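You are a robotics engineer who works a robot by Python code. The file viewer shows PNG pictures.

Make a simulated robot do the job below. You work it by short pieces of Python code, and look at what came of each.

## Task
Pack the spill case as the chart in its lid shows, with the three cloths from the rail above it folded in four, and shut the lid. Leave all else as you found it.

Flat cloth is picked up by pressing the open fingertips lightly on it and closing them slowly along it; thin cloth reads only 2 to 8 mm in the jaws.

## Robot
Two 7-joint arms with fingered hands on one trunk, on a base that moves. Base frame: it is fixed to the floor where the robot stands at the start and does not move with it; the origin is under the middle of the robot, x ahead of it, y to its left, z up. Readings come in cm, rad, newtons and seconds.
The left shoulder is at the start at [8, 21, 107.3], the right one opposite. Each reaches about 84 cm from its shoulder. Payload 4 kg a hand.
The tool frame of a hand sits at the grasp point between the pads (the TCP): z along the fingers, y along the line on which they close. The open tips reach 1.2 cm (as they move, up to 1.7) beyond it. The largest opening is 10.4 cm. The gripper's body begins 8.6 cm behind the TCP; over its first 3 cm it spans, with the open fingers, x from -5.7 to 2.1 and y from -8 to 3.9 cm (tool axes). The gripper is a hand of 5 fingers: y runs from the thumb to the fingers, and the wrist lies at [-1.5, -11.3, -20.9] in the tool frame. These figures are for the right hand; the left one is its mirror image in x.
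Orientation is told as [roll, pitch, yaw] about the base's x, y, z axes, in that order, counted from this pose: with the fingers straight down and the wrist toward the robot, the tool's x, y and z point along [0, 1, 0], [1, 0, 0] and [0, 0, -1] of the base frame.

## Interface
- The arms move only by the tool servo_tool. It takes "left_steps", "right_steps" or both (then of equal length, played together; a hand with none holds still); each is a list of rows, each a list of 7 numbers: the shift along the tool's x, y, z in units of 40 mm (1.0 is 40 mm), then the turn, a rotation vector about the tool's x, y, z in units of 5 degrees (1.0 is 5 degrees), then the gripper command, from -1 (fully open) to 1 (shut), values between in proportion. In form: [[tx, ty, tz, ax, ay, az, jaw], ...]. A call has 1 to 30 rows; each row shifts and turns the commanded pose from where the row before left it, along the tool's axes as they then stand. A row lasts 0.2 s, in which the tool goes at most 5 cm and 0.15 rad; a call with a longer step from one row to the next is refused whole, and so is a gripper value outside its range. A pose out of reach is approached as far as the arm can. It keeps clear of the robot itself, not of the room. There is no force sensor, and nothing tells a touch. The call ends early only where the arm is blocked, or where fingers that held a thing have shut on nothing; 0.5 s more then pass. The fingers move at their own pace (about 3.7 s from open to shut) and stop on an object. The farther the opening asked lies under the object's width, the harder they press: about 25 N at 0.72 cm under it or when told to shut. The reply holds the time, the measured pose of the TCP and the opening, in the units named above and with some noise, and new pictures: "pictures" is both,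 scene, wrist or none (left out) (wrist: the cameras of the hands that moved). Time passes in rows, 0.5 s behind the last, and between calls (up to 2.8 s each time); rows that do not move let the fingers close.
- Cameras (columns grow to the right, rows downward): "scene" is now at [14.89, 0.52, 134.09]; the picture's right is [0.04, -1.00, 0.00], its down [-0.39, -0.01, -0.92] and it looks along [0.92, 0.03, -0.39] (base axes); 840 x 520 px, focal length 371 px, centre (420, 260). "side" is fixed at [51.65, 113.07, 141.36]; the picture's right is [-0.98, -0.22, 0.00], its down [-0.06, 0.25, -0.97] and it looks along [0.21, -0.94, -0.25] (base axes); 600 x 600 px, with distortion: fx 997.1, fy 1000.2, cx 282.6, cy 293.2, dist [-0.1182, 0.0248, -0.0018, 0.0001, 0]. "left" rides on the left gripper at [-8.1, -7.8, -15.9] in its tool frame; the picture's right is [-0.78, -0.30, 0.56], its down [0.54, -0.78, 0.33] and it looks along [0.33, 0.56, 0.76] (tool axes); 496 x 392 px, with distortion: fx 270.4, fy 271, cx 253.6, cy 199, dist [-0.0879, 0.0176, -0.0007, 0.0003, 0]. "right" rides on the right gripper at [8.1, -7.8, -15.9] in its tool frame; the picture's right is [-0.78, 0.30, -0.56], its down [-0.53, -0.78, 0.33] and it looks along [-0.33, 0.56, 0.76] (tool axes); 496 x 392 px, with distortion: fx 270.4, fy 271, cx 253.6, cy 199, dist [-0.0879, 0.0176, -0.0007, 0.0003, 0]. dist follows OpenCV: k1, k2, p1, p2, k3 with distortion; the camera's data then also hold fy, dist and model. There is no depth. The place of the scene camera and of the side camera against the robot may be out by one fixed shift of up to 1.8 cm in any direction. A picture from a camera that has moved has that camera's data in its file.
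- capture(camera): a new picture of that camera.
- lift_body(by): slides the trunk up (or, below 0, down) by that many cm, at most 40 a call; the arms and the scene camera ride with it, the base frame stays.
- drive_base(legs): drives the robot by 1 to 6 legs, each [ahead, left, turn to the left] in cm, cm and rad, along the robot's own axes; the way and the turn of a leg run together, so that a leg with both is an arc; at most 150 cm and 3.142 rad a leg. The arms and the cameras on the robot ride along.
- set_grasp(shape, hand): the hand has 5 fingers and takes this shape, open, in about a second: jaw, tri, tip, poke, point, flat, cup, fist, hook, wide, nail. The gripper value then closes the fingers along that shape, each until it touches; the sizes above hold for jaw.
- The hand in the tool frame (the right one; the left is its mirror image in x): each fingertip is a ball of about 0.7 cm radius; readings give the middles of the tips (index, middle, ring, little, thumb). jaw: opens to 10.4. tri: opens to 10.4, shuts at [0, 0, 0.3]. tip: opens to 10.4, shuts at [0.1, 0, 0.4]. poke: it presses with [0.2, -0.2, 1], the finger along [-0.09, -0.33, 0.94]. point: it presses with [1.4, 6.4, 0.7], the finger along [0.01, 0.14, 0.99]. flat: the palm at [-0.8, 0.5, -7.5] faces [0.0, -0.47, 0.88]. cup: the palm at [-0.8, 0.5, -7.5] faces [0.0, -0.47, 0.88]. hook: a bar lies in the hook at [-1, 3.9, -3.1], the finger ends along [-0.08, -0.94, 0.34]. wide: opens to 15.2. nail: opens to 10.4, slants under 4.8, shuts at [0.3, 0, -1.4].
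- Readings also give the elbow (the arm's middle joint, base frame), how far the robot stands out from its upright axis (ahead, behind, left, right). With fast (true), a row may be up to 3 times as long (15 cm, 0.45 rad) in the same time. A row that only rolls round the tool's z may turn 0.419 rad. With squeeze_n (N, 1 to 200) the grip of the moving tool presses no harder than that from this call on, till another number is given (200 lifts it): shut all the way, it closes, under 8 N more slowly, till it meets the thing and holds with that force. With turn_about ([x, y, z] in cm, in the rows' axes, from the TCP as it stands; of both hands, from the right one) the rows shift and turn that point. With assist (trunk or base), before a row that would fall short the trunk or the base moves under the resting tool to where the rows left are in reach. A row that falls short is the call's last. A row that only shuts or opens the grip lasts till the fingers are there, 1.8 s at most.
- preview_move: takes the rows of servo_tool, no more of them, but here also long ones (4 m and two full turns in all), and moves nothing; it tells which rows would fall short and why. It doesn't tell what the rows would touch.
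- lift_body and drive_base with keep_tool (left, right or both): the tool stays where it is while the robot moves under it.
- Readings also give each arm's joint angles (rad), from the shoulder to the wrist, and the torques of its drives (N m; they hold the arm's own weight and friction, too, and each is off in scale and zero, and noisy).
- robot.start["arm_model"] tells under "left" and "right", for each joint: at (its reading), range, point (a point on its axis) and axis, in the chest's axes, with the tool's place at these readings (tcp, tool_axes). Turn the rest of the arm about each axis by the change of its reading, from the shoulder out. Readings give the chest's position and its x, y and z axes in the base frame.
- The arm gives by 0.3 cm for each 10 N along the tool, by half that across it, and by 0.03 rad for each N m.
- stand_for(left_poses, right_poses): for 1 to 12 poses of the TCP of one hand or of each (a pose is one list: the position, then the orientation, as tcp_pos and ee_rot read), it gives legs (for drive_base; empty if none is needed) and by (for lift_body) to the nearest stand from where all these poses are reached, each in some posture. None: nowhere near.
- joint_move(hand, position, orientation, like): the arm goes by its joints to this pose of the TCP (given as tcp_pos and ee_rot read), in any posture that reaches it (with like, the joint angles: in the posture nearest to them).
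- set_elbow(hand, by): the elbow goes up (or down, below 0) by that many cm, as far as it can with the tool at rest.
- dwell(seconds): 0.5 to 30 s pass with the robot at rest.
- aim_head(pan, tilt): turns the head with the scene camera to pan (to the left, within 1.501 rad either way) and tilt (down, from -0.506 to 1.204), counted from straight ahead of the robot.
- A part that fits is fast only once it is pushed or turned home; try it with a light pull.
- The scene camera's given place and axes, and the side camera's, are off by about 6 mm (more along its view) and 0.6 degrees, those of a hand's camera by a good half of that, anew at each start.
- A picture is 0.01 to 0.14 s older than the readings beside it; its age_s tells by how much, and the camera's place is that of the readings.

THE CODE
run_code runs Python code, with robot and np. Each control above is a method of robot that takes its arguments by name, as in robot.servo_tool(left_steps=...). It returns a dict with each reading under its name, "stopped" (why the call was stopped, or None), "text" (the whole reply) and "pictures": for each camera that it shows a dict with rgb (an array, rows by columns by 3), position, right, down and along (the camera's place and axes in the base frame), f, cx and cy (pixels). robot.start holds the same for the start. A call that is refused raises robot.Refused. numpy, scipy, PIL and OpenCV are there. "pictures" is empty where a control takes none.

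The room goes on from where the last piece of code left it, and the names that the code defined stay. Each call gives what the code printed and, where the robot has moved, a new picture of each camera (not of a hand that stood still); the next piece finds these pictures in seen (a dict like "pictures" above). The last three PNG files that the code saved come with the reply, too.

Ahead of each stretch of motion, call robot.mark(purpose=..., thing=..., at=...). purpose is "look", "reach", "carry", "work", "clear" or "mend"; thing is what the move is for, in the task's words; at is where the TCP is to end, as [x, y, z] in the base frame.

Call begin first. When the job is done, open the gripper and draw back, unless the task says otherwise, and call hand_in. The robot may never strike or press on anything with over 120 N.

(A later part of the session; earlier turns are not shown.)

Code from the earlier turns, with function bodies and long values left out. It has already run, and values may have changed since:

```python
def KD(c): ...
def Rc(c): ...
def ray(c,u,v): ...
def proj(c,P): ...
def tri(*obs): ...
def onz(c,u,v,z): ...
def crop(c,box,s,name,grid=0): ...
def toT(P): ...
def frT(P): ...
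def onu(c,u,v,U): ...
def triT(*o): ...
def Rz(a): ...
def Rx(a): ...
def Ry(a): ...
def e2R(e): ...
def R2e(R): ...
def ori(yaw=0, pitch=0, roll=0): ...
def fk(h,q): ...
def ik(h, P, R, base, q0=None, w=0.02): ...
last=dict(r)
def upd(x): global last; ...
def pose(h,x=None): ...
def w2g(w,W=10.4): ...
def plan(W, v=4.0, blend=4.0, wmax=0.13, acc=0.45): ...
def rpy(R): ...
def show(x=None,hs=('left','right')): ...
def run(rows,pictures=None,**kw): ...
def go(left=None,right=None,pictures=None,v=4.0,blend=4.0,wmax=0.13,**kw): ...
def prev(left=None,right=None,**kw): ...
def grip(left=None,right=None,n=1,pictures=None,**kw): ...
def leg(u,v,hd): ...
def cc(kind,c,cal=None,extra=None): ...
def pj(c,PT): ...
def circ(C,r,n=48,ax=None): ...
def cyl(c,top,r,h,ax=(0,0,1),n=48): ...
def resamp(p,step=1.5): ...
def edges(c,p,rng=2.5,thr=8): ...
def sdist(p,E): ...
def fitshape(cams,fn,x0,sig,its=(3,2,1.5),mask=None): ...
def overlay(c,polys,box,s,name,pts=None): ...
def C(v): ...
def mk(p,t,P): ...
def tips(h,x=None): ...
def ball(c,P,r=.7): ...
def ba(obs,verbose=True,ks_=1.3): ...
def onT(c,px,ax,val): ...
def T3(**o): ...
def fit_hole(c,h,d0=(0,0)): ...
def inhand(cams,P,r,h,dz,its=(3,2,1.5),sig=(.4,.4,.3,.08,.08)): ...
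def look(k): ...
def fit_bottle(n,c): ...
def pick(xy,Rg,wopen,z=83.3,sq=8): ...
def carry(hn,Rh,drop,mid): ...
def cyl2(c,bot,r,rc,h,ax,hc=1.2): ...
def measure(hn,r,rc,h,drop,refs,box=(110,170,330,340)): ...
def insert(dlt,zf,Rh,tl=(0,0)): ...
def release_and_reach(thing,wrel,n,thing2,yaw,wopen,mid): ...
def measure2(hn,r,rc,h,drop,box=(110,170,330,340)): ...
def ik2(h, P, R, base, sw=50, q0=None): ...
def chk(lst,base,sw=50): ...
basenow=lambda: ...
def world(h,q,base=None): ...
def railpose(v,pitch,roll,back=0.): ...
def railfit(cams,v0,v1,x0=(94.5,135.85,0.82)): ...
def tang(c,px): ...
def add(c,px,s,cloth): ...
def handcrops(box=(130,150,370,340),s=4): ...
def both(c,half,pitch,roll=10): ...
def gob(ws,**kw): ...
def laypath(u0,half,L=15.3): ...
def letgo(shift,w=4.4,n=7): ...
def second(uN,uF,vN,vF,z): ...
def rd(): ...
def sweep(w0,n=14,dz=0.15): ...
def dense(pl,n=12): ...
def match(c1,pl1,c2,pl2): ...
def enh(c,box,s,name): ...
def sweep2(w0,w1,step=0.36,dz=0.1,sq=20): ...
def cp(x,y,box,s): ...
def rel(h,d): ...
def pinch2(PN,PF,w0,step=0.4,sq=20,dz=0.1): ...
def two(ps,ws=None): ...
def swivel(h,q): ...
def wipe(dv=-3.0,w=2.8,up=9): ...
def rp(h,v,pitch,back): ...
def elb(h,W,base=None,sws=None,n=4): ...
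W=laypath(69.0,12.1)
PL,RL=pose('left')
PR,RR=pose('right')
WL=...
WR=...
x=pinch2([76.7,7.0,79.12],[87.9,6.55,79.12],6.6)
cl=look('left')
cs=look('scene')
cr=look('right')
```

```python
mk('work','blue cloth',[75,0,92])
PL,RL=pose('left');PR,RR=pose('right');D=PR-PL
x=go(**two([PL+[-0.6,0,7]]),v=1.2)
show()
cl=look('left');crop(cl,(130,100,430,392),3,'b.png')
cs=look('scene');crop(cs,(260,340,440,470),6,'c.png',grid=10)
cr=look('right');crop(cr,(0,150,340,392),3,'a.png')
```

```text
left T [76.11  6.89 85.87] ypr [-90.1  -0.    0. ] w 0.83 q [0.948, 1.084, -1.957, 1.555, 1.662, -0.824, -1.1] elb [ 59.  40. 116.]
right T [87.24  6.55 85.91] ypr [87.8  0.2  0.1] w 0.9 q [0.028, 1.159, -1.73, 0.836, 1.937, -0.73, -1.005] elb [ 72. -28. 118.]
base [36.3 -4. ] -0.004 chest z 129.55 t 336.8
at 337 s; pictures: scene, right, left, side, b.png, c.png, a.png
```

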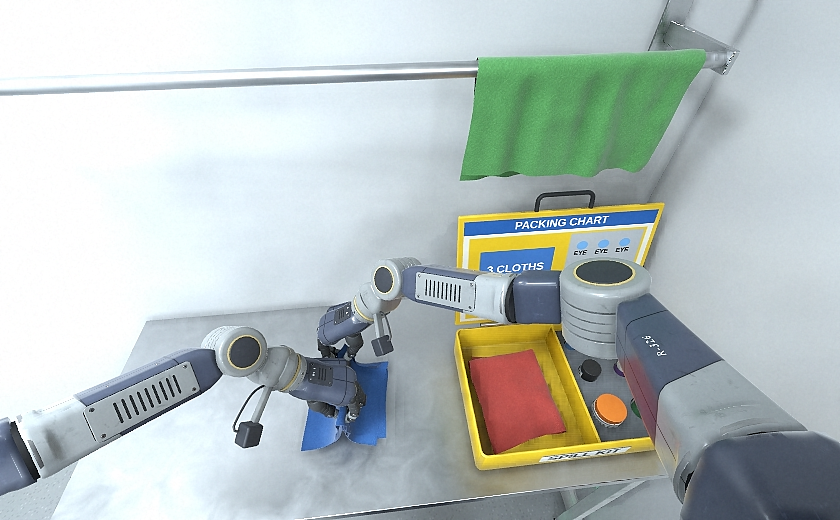

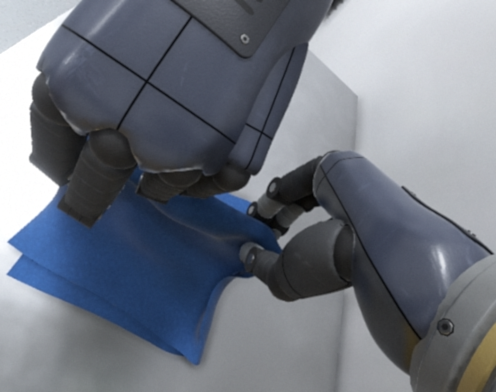

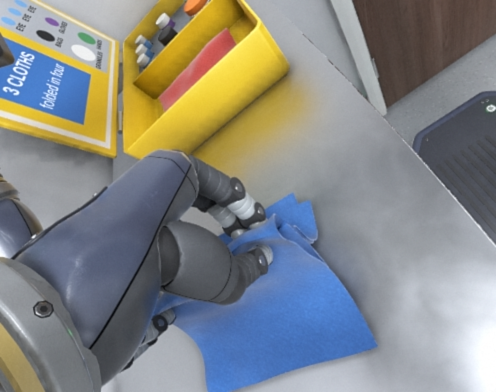

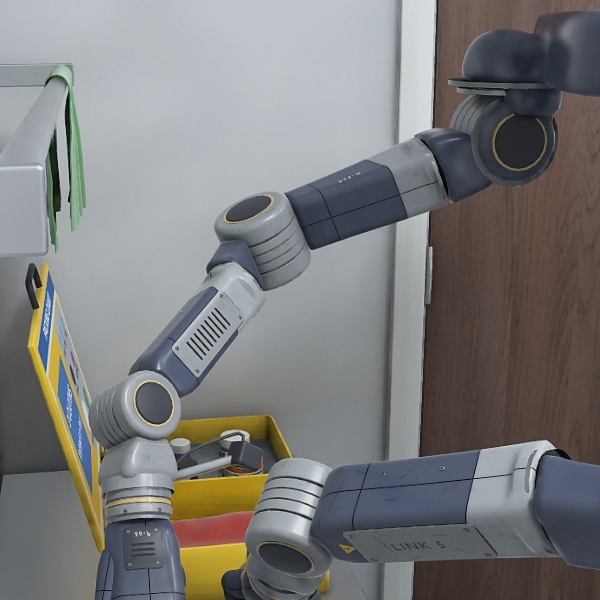

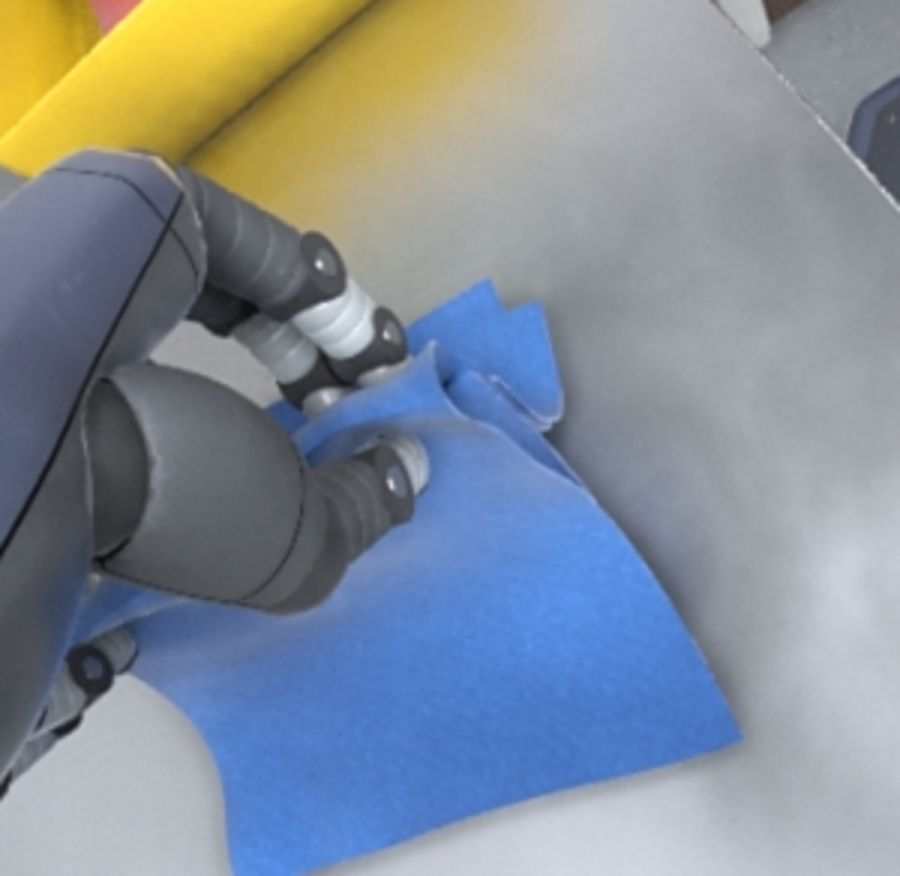

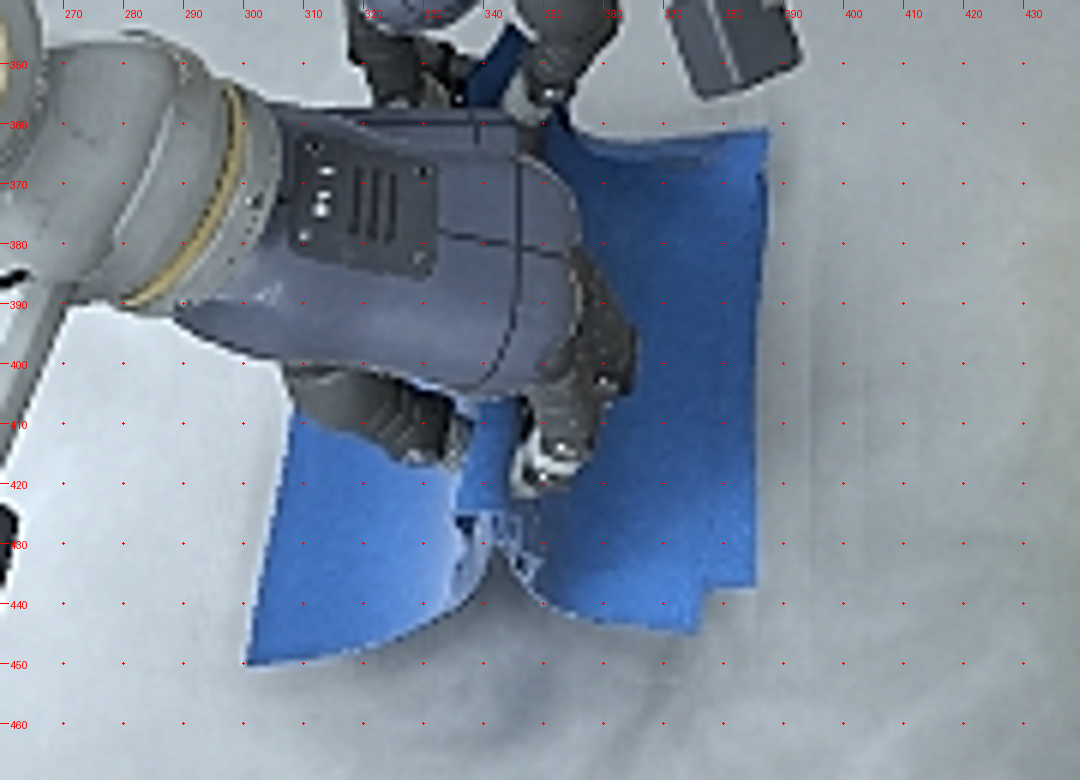

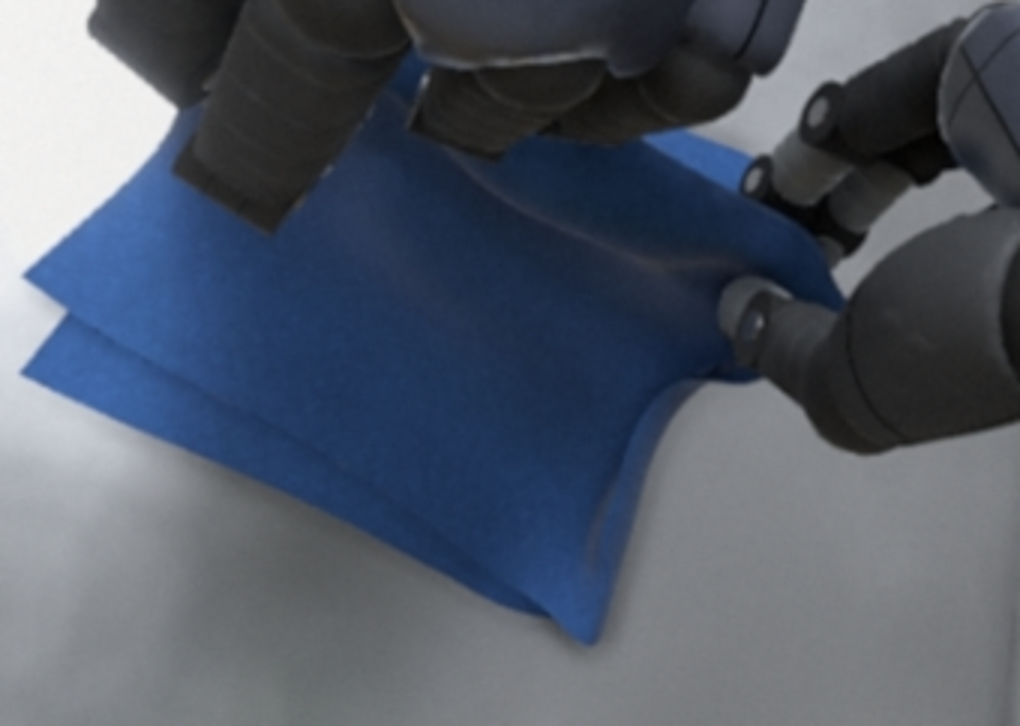

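```python
mk('carry','blue cloth',[74.3,-30,83.2])
W=two([[75,6,92.5],[74.3,-5,94],[74.3,-17,92],[74.3,-24,88.7],[74.3,-27.5,85.4],[74.3,-30,83.2]])
elb('right',W['right'],n=1)
x=go(**W,v=[1.6,2.2,2.2,1.6,1.2,1.0],blend=3)
show()
cl=look('left');crop(cl,(130,100,470,392),3,'b.png')
cs=look('scene');crop(cs,(440,310,620,480),6,'c.png',grid=10)
sd=look('side');crop(sd,(80,400,360,600),4,'a.png')
```

```text
right sw 88 elbow v ['-30.7', '-40.1', '-46.2', '-47.7', '-47.5', '-47.1']
right sw 90 elbow v ['-30.6', '-40.0', '-46.3', '-47.8', '-47.6', '-47.1']
left T [ 74.24 -30.07  83.13] ypr [-90.2  -0.    0. ] w 0.7 q [-0.387, 1.04, -1.588, 0.806, 1.497, -0.597, -0.504] elb [ 69.   9. 114.]
right T [ 85.47 -30.43  83.35] ypr [87.8  0.4  0.2] w 0.86 q [0.899, 1.115, -1.798, 0.929, 2.037, -1.122, -1.719] elb [ 59. -47. 117.]
base [36.3 -4. ] -0.004 chest z 129.51 t 342.6
at 343 s; pictures: scene, right, left, side, b.png, c.png, a.png
```

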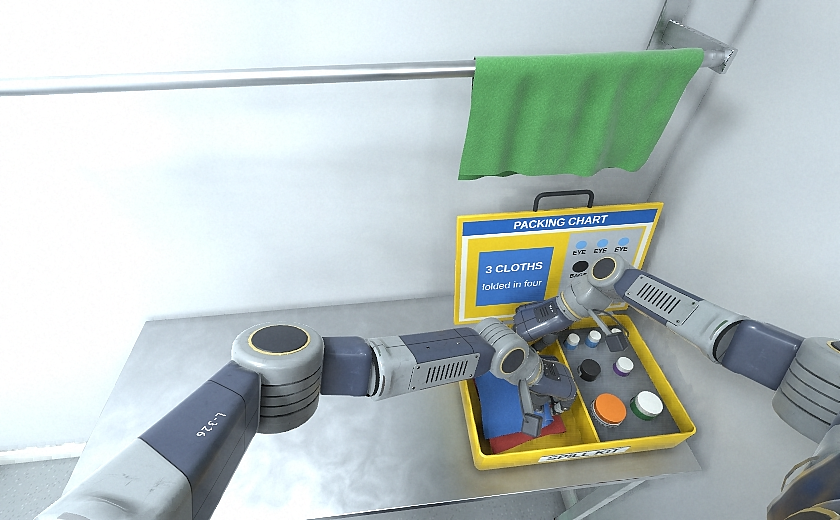

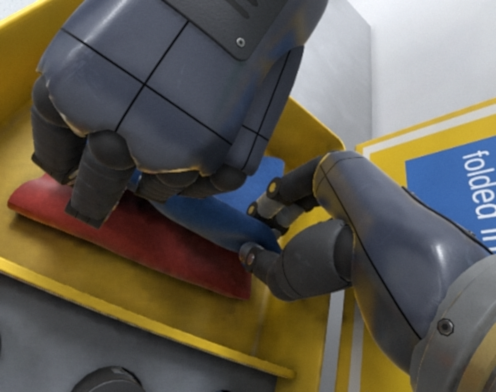

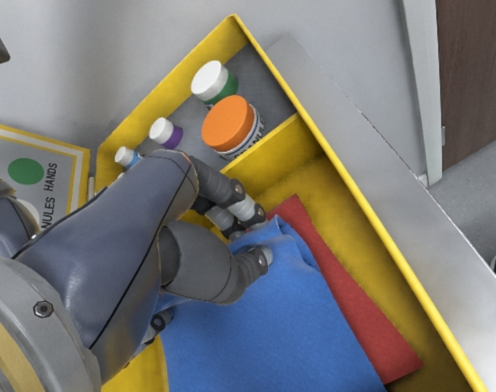

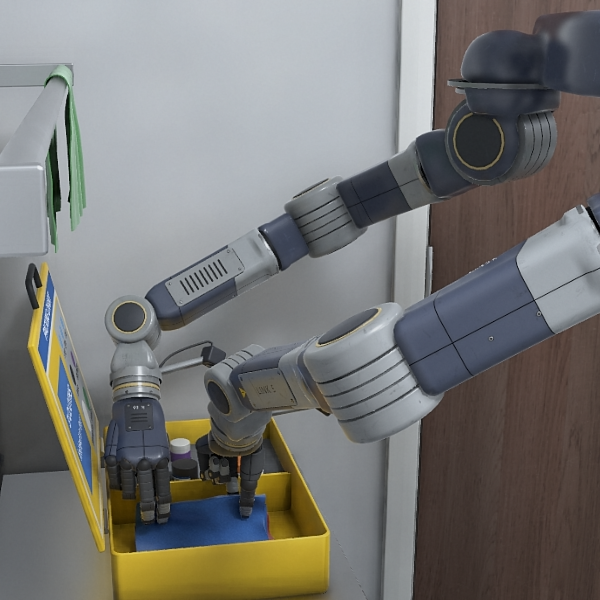

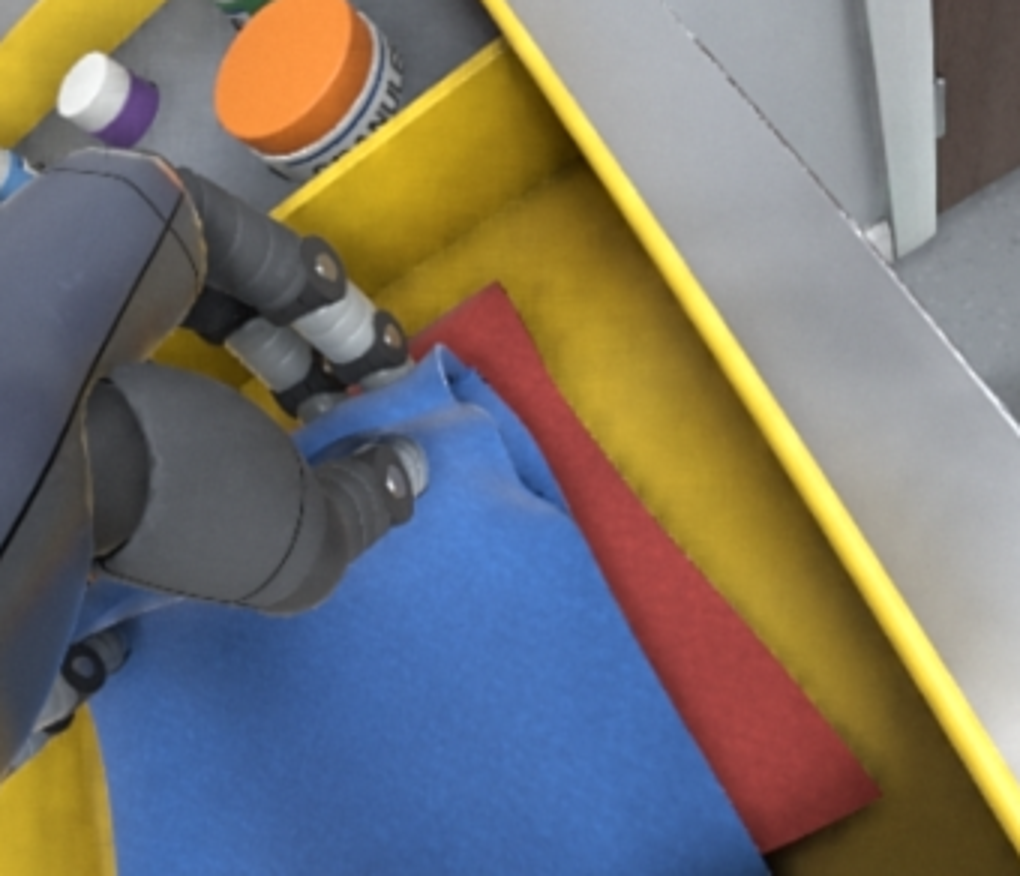

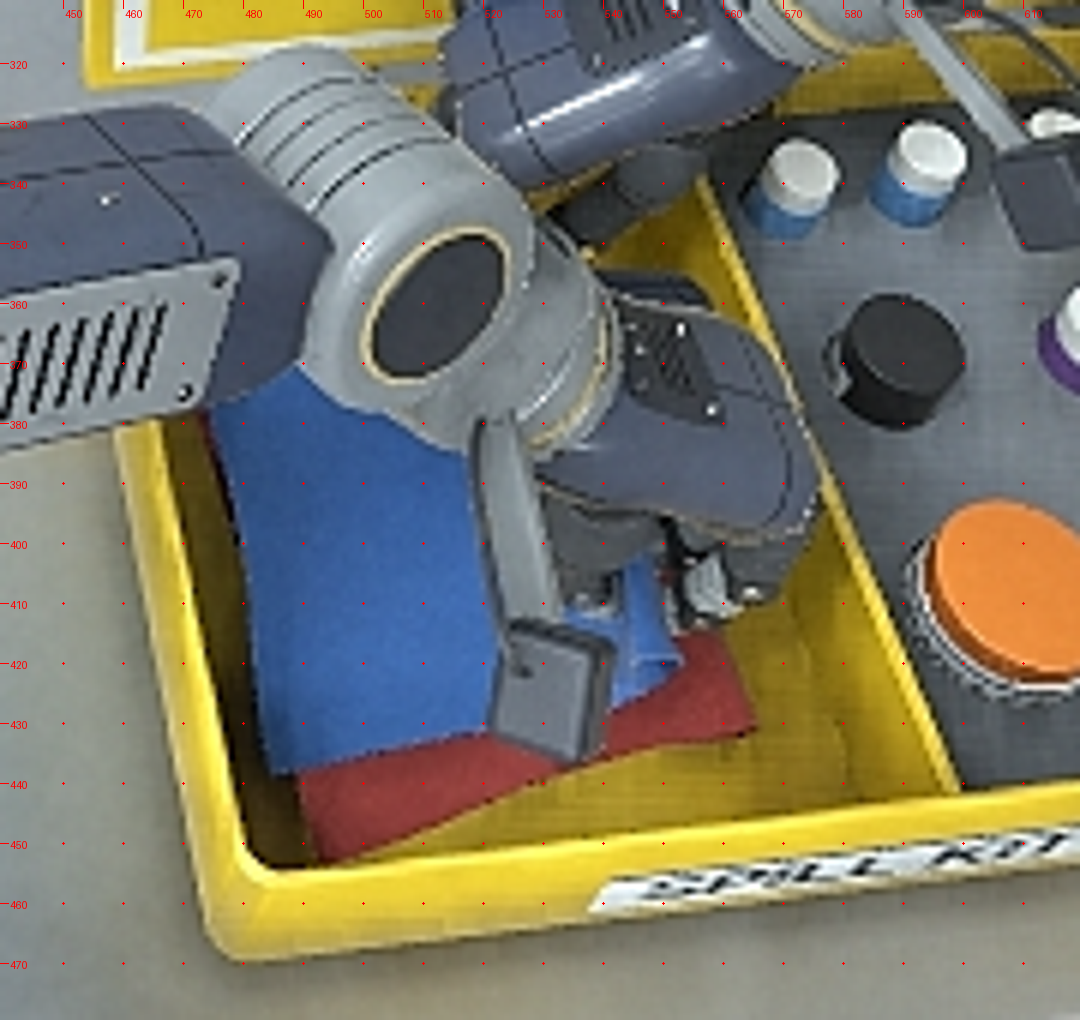

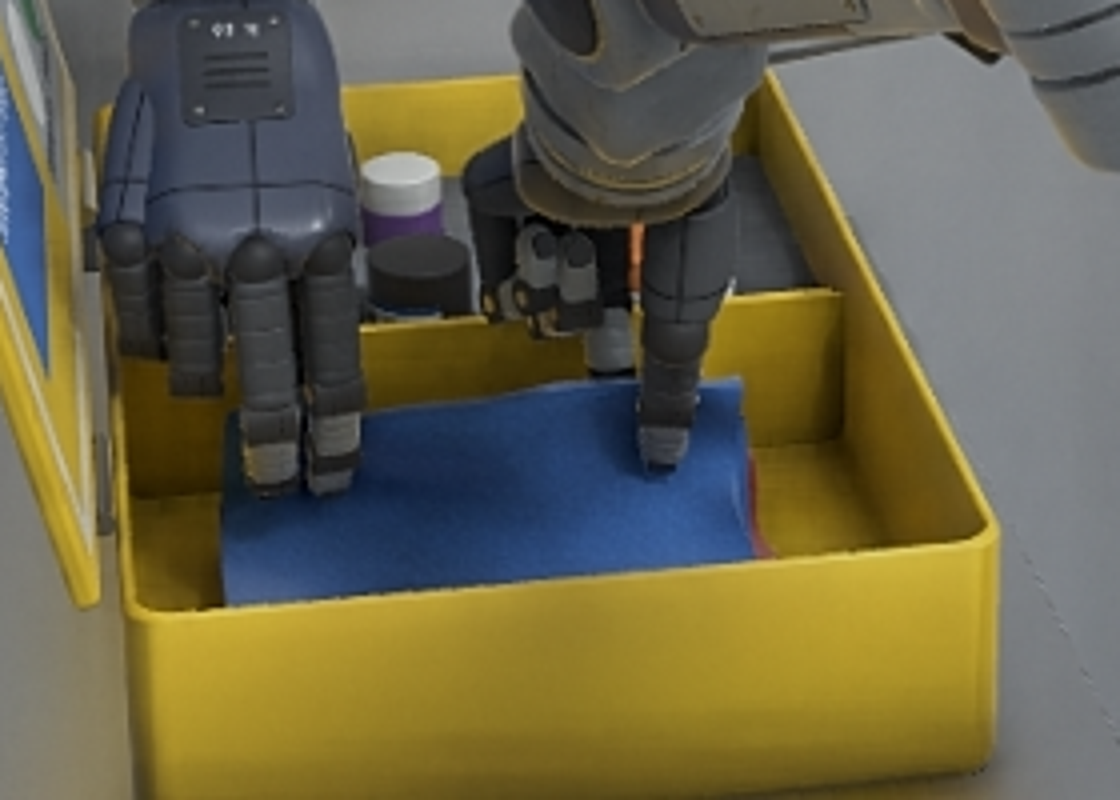

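```python
mk('clear','blue cloth',[74.3,-31.7,89.7])
x=wipe(dv=-2.7,up=6.5)
show()
cl=look('left');crop(cl,(160,130,496,392),3,'b.png')
cs=look('scene');crop(cs,(440,310,620,480),6,'c.png',grid=10)
crop(cs,(440,30,760,220),4,'a.png',grid=20)
```

```text
left T [ 74.11 -31.58  89.68] ypr [-90.2   0.1  -0.1] w 2.75 q [-0.368, 1.173, -1.609, 0.934, 1.473, -0.682, -0.339] elb [ 71.   9. 118.]
right T [ 85.5  -31.88  89.76] ypr [87.8  0.4  0.2] w 2.43 q [0.976, 1.241, -1.773, 1.072, 2.059, -1.192, -1.621] elb [ 58. -50. 120.]
base [36.3 -4. ] -0.004 chest z 129.42 t 346.1
at 346 s; pictures: scene, right, left, side, b.png, c.png, a.png
```

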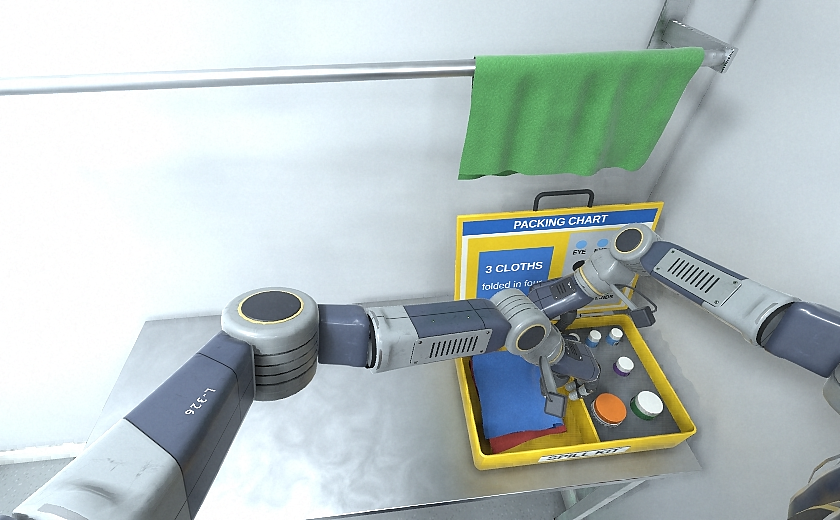

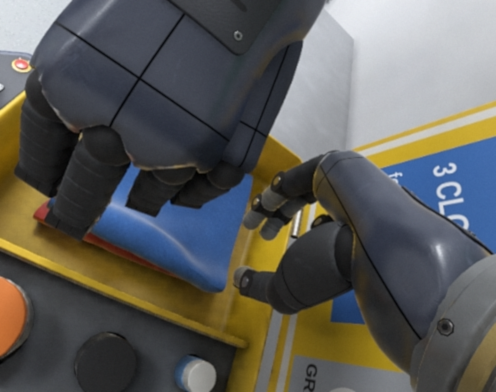

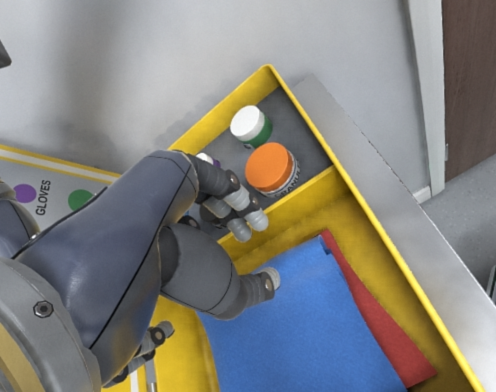

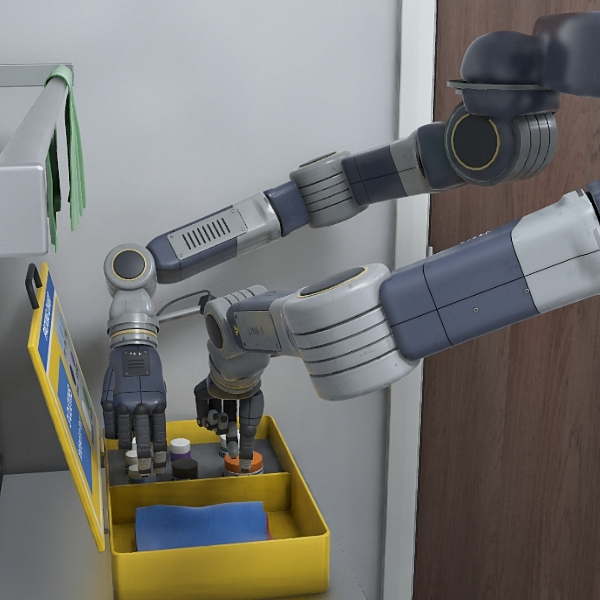

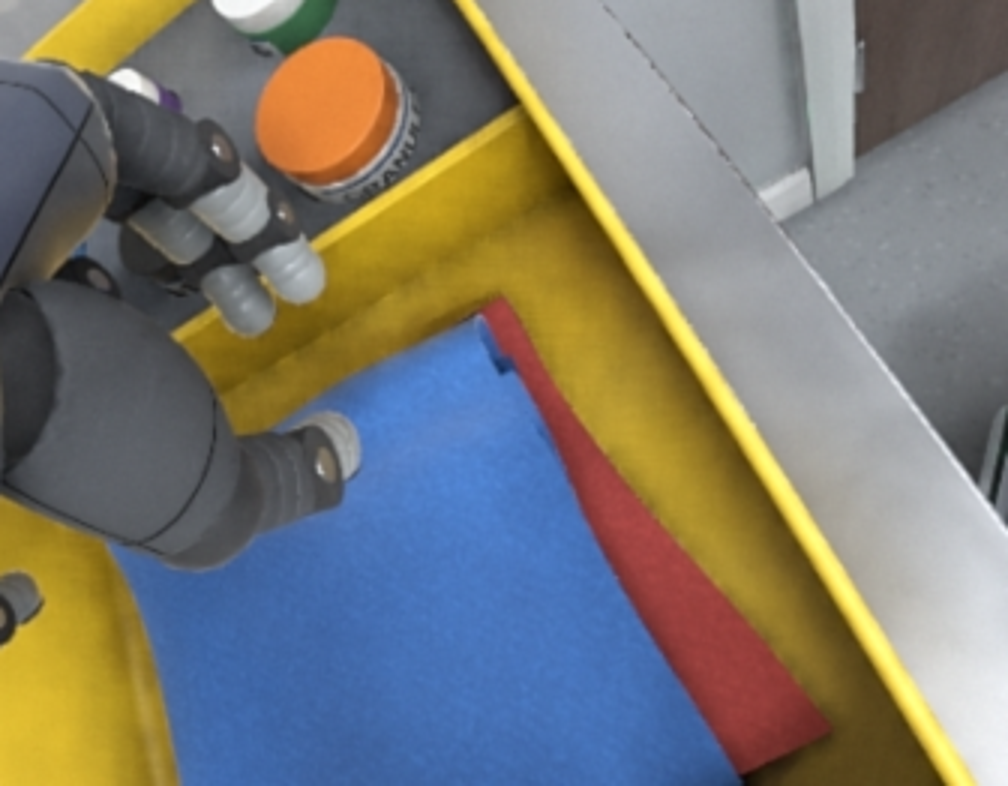

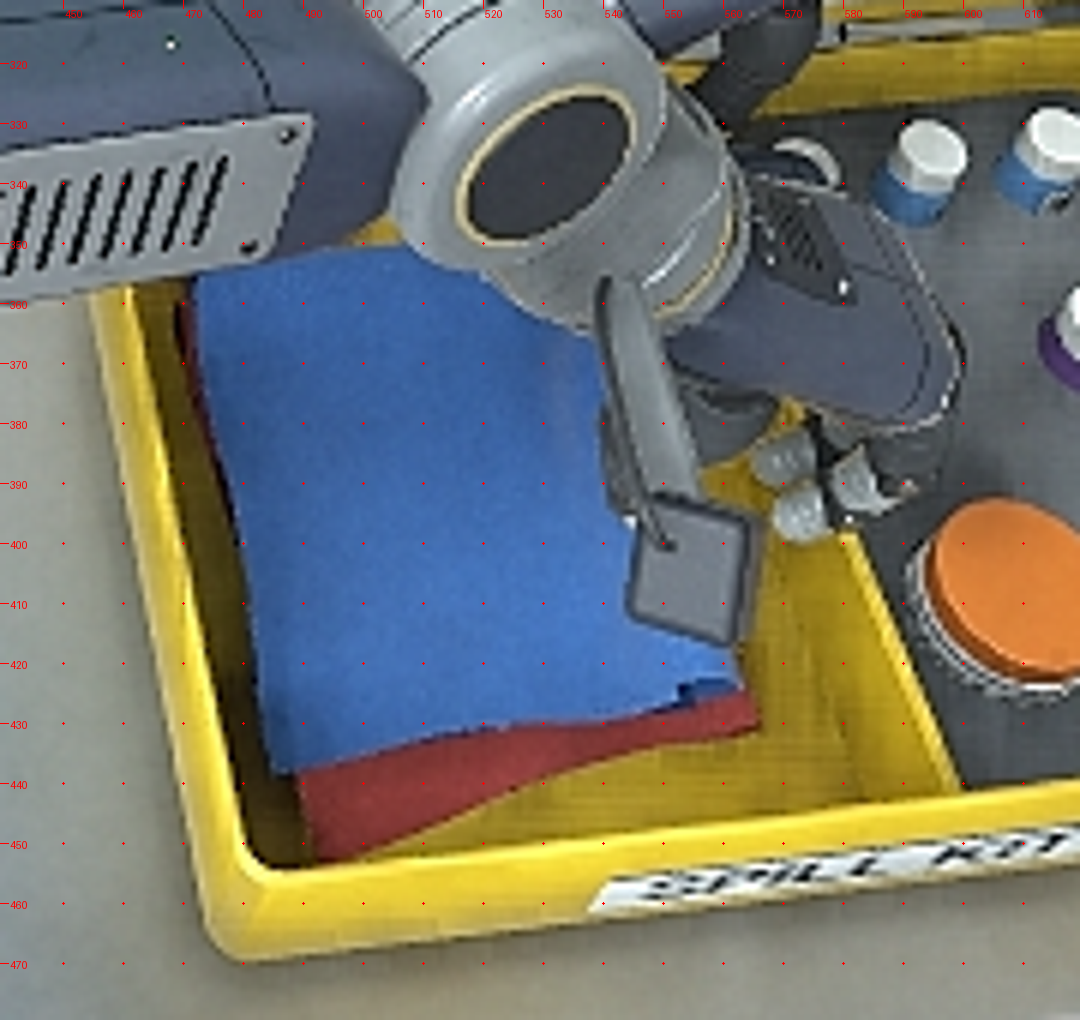

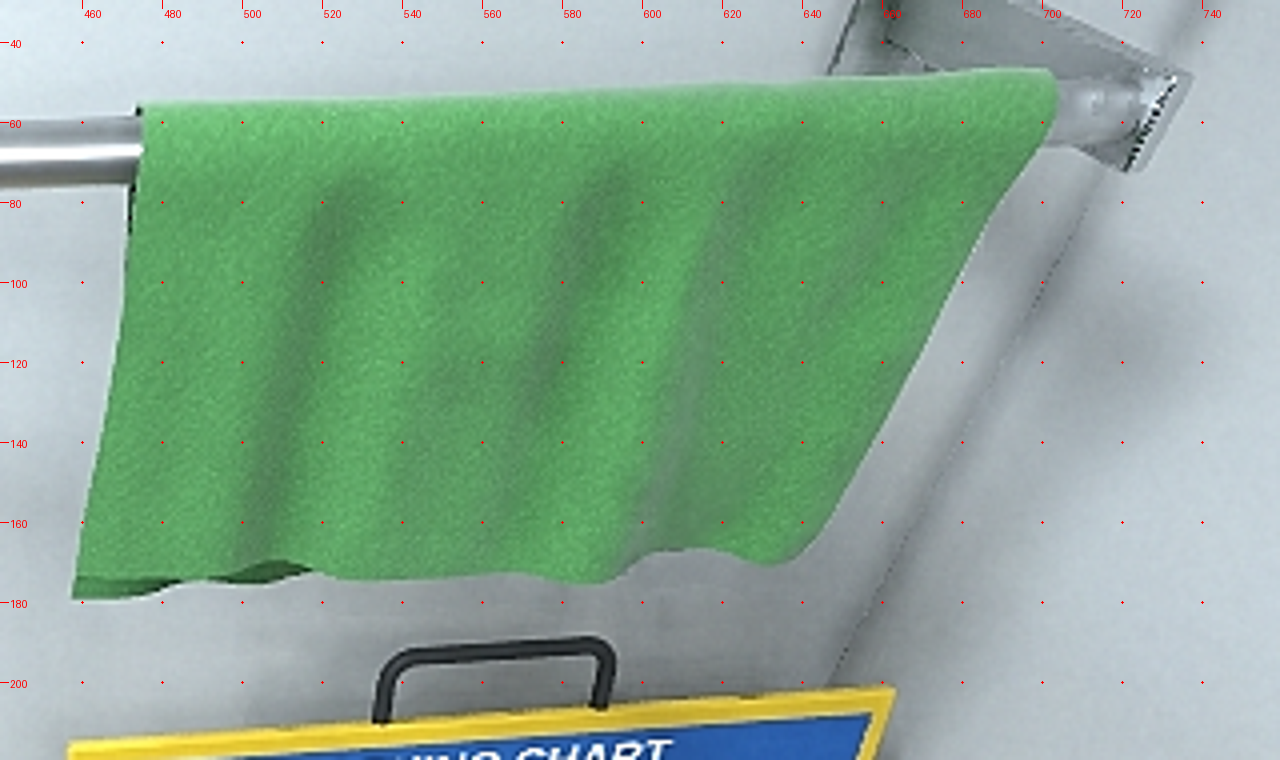

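```python
for p in [(474,66),(703.5,55)]: print(onT(cs,p,0,93.5).round(1))
b=basenow();B=(b[0],b[1],b[2],146.5)
q0=np.array([0.44,1.6,-1.2,1.6,0.9,-1.5,1.5])
for pitch in (0,15):
  for roll in (10,0):
    for nm,P in (('grasp',[94.25,-40.8,135.9]),('hover',[94,-41,140.5]),('p1',[90,-40,145]),('p2',[83,-32,149]),('p3',[77,-17,146])):
        o=[]
        for sw in (50,70,90,110,130):
            q,e,pts,s_=ik2('right',np.array(P,float),ori(0,pitch,roll),B,sw,q0=q0);o.append(f'{s_:.0f}:v{pts[3][1]:.1f} q6 {q[5]:.2f} e{e:.1f}')
        print(pitch,roll,nm,' | '.join(o))
q0=np.array([0.3,1.2,-1.2,1.0,0.9,-1.0,0.5])
for pitch in (-15,-10,0):
  for yaw in (0,-10):
    for back in (0,4.5):
        P,R=railpose(-18.1,pitch,-10,back);R=ori(yaw,pitch,-10)
        q,e,pts,s_=ik2('left',P,R,B,80,q0=q0);print('L',pitch,yaw,back,round(e,2),q.round(2),np.linalg.norm(pts[5]-pts[1]).round(1))
```

```text
[ 93.5 -15.6 136.4]
[ 93.5 -43.6 136.5]
0 10 grasp 50:v-50.2 q6 -1.49 e0.0 | 70:v-52.6 q6 -1.29 e0.0 | 90:v-53.0 q6 -1.08 e0.0 | 110:v-51.2 q6 -0.88 e0.0 | 129:v-47.8 q6 -0.72 e0.0
0 10 hover 50:v-50.3 q6 -1.56 e0.0 | 70:v-52.4 q6 -1.36 e0.0 | 90:v-52.4 q6 -1.16 e0.0 | 110:v-50.5 q6 -0.97 e0.0 | 122:v-48.4 q6 -0.88 e0.0
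0 10 p1 50:v-51.4 q6 -1.67 e0.0 | 70:v-53.1 q6 -1.46 e0.0 | 90:v-52.7 q6 -1.24 e0.0 | 110:v-50.2 q6 -1.05 e0.0 | 112:v-49.8 q6 -1.03 e0.0
0 10 p2 50:v-51.1 q6 -1.86 e0.0 | 70:v-53.1 q6 -1.60 e0.0 | 90:v-52.5 q6 -1.35 e0.0 | 103:v-50.7 q6 -1.20 e0.0 | 103:v-50.7 q6 -1.20 e0.0
0 10 p3 61:v-45.1 q6 -1.99 e0.0 | 70:v-47.2 q6 -1.85 e0.0 | 90:v-49.5 q6 -1.56 e0.0 | 106:v-49.1 q6 -1.33 e0.0 | 106:v-49.2 q6 -1.33 e0.0
0 0 grasp 50:v-49.4 q6 -1.55 e0.0 | 70:v-52.0 q6 -1.35 e0.0 | 90:v-52.5 q6 -1.13 e0.0 | 110:v-50.7 q6 -0.91 e0.0 | 126:v-47.8 q6 -0.75 e0.0
0 0 hover 50:v-49.5 q6 -1.62 e0.0 | 70:v-51.8 q6 -1.42 e0.0 | 90:v-52.0 q6 -1.21 e0.0 | 110:v-50.0 q6 -1.00 e0.0 | 119:v-48.3 q6 -0.91 e0.0
0 0 p1 50:v-50.4 q6 -1.75 e0.0 | 70:v-52.5 q6 -1.53 e0.0 | 90:v-52.3 q6 -1.30 e0.0 | 110:v-49.8 q6 -1.09 e0.0 | 110:v-49.7 q6 -1.08 e0.0
0 0 p2 50:v-49.4 q6 -1.99 e0.0 | 70:v-52.0 q6 -1.73 e0.0 | 90:v-51.9 q6 -1.48 e0.0 | 102:v-50.5 q6 -1.32 e0.0 | 102:v-50.5 q6 -1.32 e0.0
0 0 p3 75:v-44.5 q6 -1.99 e0.0 | 75:v-44.5 q6 -1.99 e0.0 | 90:v-46.6 q6 -1.77 e0.0 | 106:v-47.0 q6 -1.55 e0.0 | 106:v-47.0 q6 -1.55 e0.0
15 10 grasp 50:v-51.2 q6 -1.23 e0.0 | 70:v-54.0 q6 -1.00 e0.0 | 90:v-54.5 q6 -0.76 e0.0 | 110:v-52.8 q6 -0.52 e0.0 | 129:v-49.1 q6 -0.33 e0.0
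15 10 hover 50:v-51.8 q6 -1.31 e0.0 | 70:v-54.1 q6 -1.08 e0.0 | 90:v-54.2 q6 -0.84 e0.0 | 110:v-52.0 q6 -0.61 e0.0 | 123:v-49.7 q6 -0.49 e0.0
15 10 p1 50:v-52.8 q6 -1.42 e0.0 | 70:v-54.6 q6 -1.17 e0.0 | 90:v-54.1 q6 -0.93 e0.0 | 110:v-51.3 q6 -0.69 e0.0 | 114:v-50.4 q6 -0.65 e0.0
15 10 p2 50:v-52.9 q6 -1.63 e0.0 | 70:v-54.6 q6 -1.35 e0.0 | 90:v-53.6 q6 -1.07 e0.0 | 107:v-50.5 q6 -0.84 e0.0 | 107:v-50.5 q6 -0.84 e0.0
15 10 p3 57:v-44.6 q6 -1.99 e0.0 | 70:v-48.1 q6 -1.80 e0.0 | 90:v-50.8 q6 -1.50 e0.0 | 110:v-50.3 q6 -1.19 e0.0 | 111:v-50.2 q6 -1.17 e0.0
15 0 grasp 50:v-50.6 q6 -1.30 e0.0 | 70:v-53.6 q6 -1.08 e0.0 | 90:v-54.2 q6 -0.85 e0.0 | 110:v-52.4 q6 -0.60 e0.0 | 127:v-49.1 q6 -0.39 e0.0
15 0 hover 50:v-51.1 q6 -1.38 e0.0 | 70:v-53.7 q6 -1.16 e0.0 | 90:v-53.9 q6 -0.92 e0.0 | 110:v-51.7 q6 -0.67 e0.0 | 120:v-49.7 q6 -0.55 e0.0
15 0 p1 50:v-52.2 q6 -1.51 e0.0 | 70:v-54.3 q6 -1.27 e0.0 | 90:v-53.9 q6 -1.01 e0.0 | 110:v-51.0 q6 -0.76 e0.0 | 113:v-50.4 q6 -0.72 e0.0
15 0 p2 50:v-51.4 q6 -1.79 e0.0 | 70:v-53.9 q6 -1.52 e0.0 | 90:v-53.4 q6 -1.23 e0.0 | 106:v-50.8 q6 -1.00 e0.0 | 106:v-50.8 q6 -1.00 e0.0
15 0 p3 75:v-44.8 q6 -1.99 e0.0 | 75:v-44.8 q6 -1.99 e0.0 | 90:v-47.3 q6 -1.77 e0.0 | 110:v-48.1 q6 -1.47 e0.0 | 110:v-48.1 q6 -1.46 e0.0
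L -15 0 0 0.0 [-0.24  1.71 -1.33  0.69  1.25 -1.49  1.  ] 55.1
L -15 0 4.5 0.0 [-0.29  1.8  -1.32  0.54  1.29 -1.53  0.9 ] 56.7
L -15 -10 0 0.0 [-0.23  1.72 -1.33  0.66  1.33 -1.45  0.8 ] 55.4
L -15 -10 4.5 0.0 [-0.28  1.8  -1.33  0.51  1.36 -1.49  0.7 ] 57.0
L -10 0 0 0.0 [-0.2   1.7  -1.32  0.82  1.17 -1.46  1.07] 53.4
L -10 0 4.5 0.0 [-0.22  1.78 -1.3   0.72  1.21 -1.51  1.  ] 54.7
L -10 -10 0 0.0 [-0.17  1.7  -1.33  0.81  1.25 -1.4   0.88] 53.5
L -10 -10 4.5 0.0 [-0.2   1.78 -1.3   0.71  1.3  -1.45  0.8 ] 54.9
L 0 0 0 0.0 [-0.14  1.65 -1.32  1.04  0.98 -1.42  1.21] 50.1
L 0 0 4.5 0.0 [-0.14  1.73 -1.28  1.    1.03 -1.48  1.16] 50.7
L 0 -10 0 0.0 [-0.09  1.65 -1.32  1.05  1.07 -1.33  1.03] 49.9
L 0 -10 4.5 0.0 [-0.09  1.73 -1.28  1.01  1.13 -1.39  0.98] 50.5
at 346 s; pictures: none, as the robot has not moved
```

```python
mk('reach','green cloth',[94.5,-17.3,140.4])
x=upd(robot.drive_base(legs=[leg(36.3,0.2,0.0)]));show()
WL=[(np.array([74,-18,98.]),ori(-65),4.4),(np.array([79,-16,110.]),ori(-25,-3,-5),4.4),(np.array([84,-17.3,123.5]),ori(0,-5,-10),4.4)]
WR=[(np.array([83,-30,98.]),ori(65),4.4),(np.array([82,-37,110.]),ori(25,0,5),4.4),(np.array([84,-41.7,123.5]),ori(0,0,10),4.4)]
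elb('right',WR,n=2)
x=prev(left=WL,right=WR,blend=8,v=3.5)
b=basenow();B=(b[0],b[1],b[2],146.5)
chk([('g','left',*rp('left',-18.1,-5,0)),('h','left',*rp('left',-18.1,-5,4.5)),('g','right',*rp('right',-41,0,0)),('h','right',*rp('right',-41,0,4.5))],B,85)
```

```text
left T [ 74.27 -27.07  89.71] ypr [-89.9   0.2  -0. ] w 2.75 q [-0.368, 1.175, -1.607, 0.932, 1.473, -0.682, -0.34] elb [ 71.  13. 118.]
right T [ 85.6  -27.31  89.83] ypr [88.1  0.2  0.1] w 2.43 q [0.976, 1.243, -1.775, 1.075, 2.058, -1.192, -1.62] elb [ 59. -45. 120.]
base [36.3  0.4] -0.002 chest z 129.42 t 347.6
right sw 90 elbow v ['-47.7', '-49.4', '-50.5', '-50.8', '-50.5', '-49.9']
right sw 90 elbow v ['-47.7', '-49.4', '-50.5', '-50.8', '-50.5', '-49.9']
15 rows: every row is in reach
left fingertips at the last pose, as now bent (base frame): [[86.2, 17.5, 123.0], [85.6, 19.0, 122.7], [82.4, 20.5, 128.6], [81.8, 21.7, 128.9], [82.0, 16.6, 123.3]]
right fingertips at the last pose, as now bent (base frame): [[95.3, -3.3, 123.2], [95.9, -4.9, 122.9], [94.4, -8.4, 128.4], [94.8, -9.5, 128.9], [91.7, -5.8, 123.1]]
  g       l err 0.00 [-0.32  1.72 -1.42  0.74  1.14 -1.38  1.14] elb [ 73.  14. 151.] sw 85 reach 54.5
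  h       l err 0.00 [-0.33  1.8  -1.39  0.67  1.18 -1.43  1.07] elb [ 72.  14. 153.] sw 85 reach 55.3
  g       r err 0.00 [ 1.17  1.69 -1.39  1.18  1.75 -1.14  0.07] elb [ 54. -49. 150.] sw 85 reach 47.5
  h       r err 0.00 [ 1.15  1.77 -1.35  1.1   1.81 -1.22  0.04] elb [ 54. -48. 152.] sw 85 reach 49.1
at 348 s; pictures: scene, right, left, side
```

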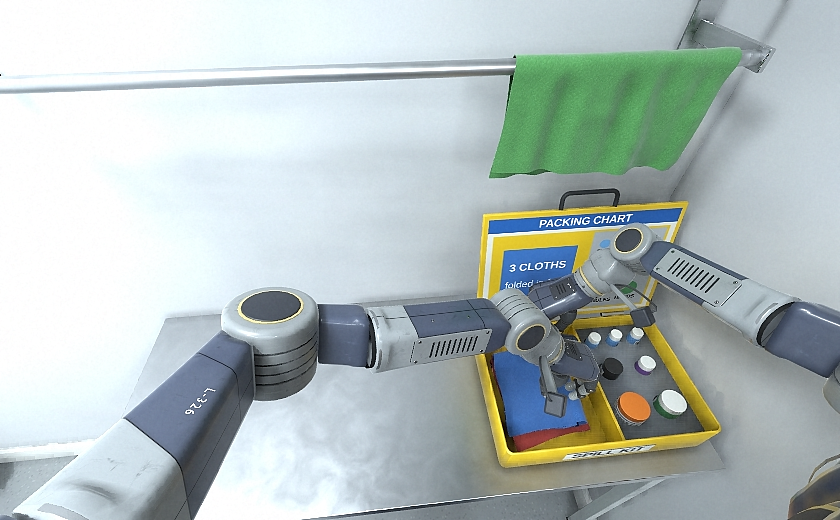

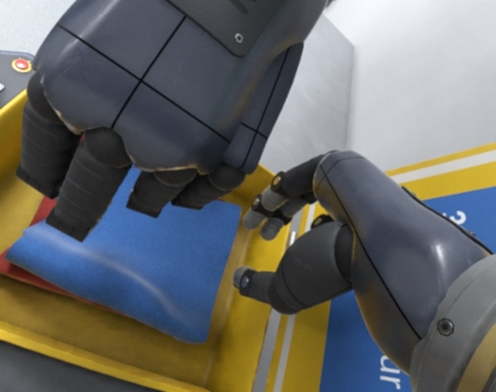

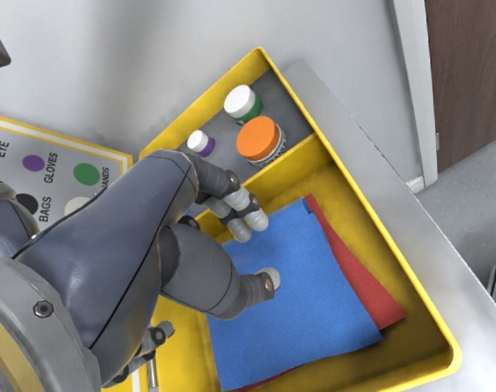

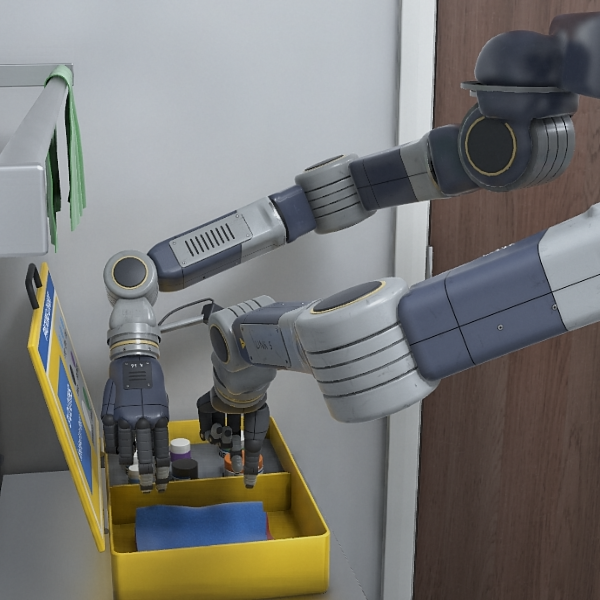

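```python
x=go(left=WL,right=WR,blend=8,v=3.2)
show()
if not x['stopped']:
    x=upd(robot.lift_body(by=146.5-last['chest position'][2]))
    x=go(left=[(*rp('left',-18.1,-5,4.5),4.4)],right=[(*rp('right',-41.0,0,4.5),4.4)],v=2.5)
show();print(tips('left')[[0,1,4]].round(1),tips('right').round(1))
cl=look('left');cr=look('right')
handcrops()
sd=look('side');crop(sd,(0,0,200,200),4,'c.png',grid=20)
```

```text
left T [ 84.02 -17.47 123.41] ypr [ -0.2  -5.1 -10.1] w 4.29 q [-0.225, 1.787, -1.304, 1.201, 1.141, -1.653, 1.424] elb [ 73.  16. 136.]
right T [ 83.96 -41.93 123.45] ypr [-0.2  0.1  9.9] w 4.16 q [1.433, 1.576, -1.038, 1.517, 1.634, -1.44, 0.155] elb [ 47. -51. 129.]
base [36.3  0.4] -0.002 chest z 129.54 t 352.2
left T [ 94.92 -17.2  140.35] ypr [ 0.3 -4.9 -9.9] w 4.29 q [-0.312, 1.78, -1.318, 0.74, 1.108, -1.48, 1.091] elb [ 73.  14. 152.]
right T [ 94.25 -41.73 140.33] ypr [-0.1 -0.  10.1] w 4.16 q [1.126, 1.639, -1.103, 1.145, 1.573, -1.37, 0.08] elb [ 56. -49. 148.]
base [36.3  0.4] -0.002 chest z 146.39 t 357.2
[[ 97.8 -18.1 139.9]
 [ 97.8 -16.5 139.6]
 [ 92.  -17.2 140.3]] [[ 97.1 -41.  140.1]
 [ 97.1 -42.5 139.8]
 [ 93.6 -45.1 145.3]
 [ 93.5 -46.4 145.8]
 [ 91.3 -41.6 140.1]]
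at 357 s; pictures: scene, right, left, side, a.png, b.png, c.png
```

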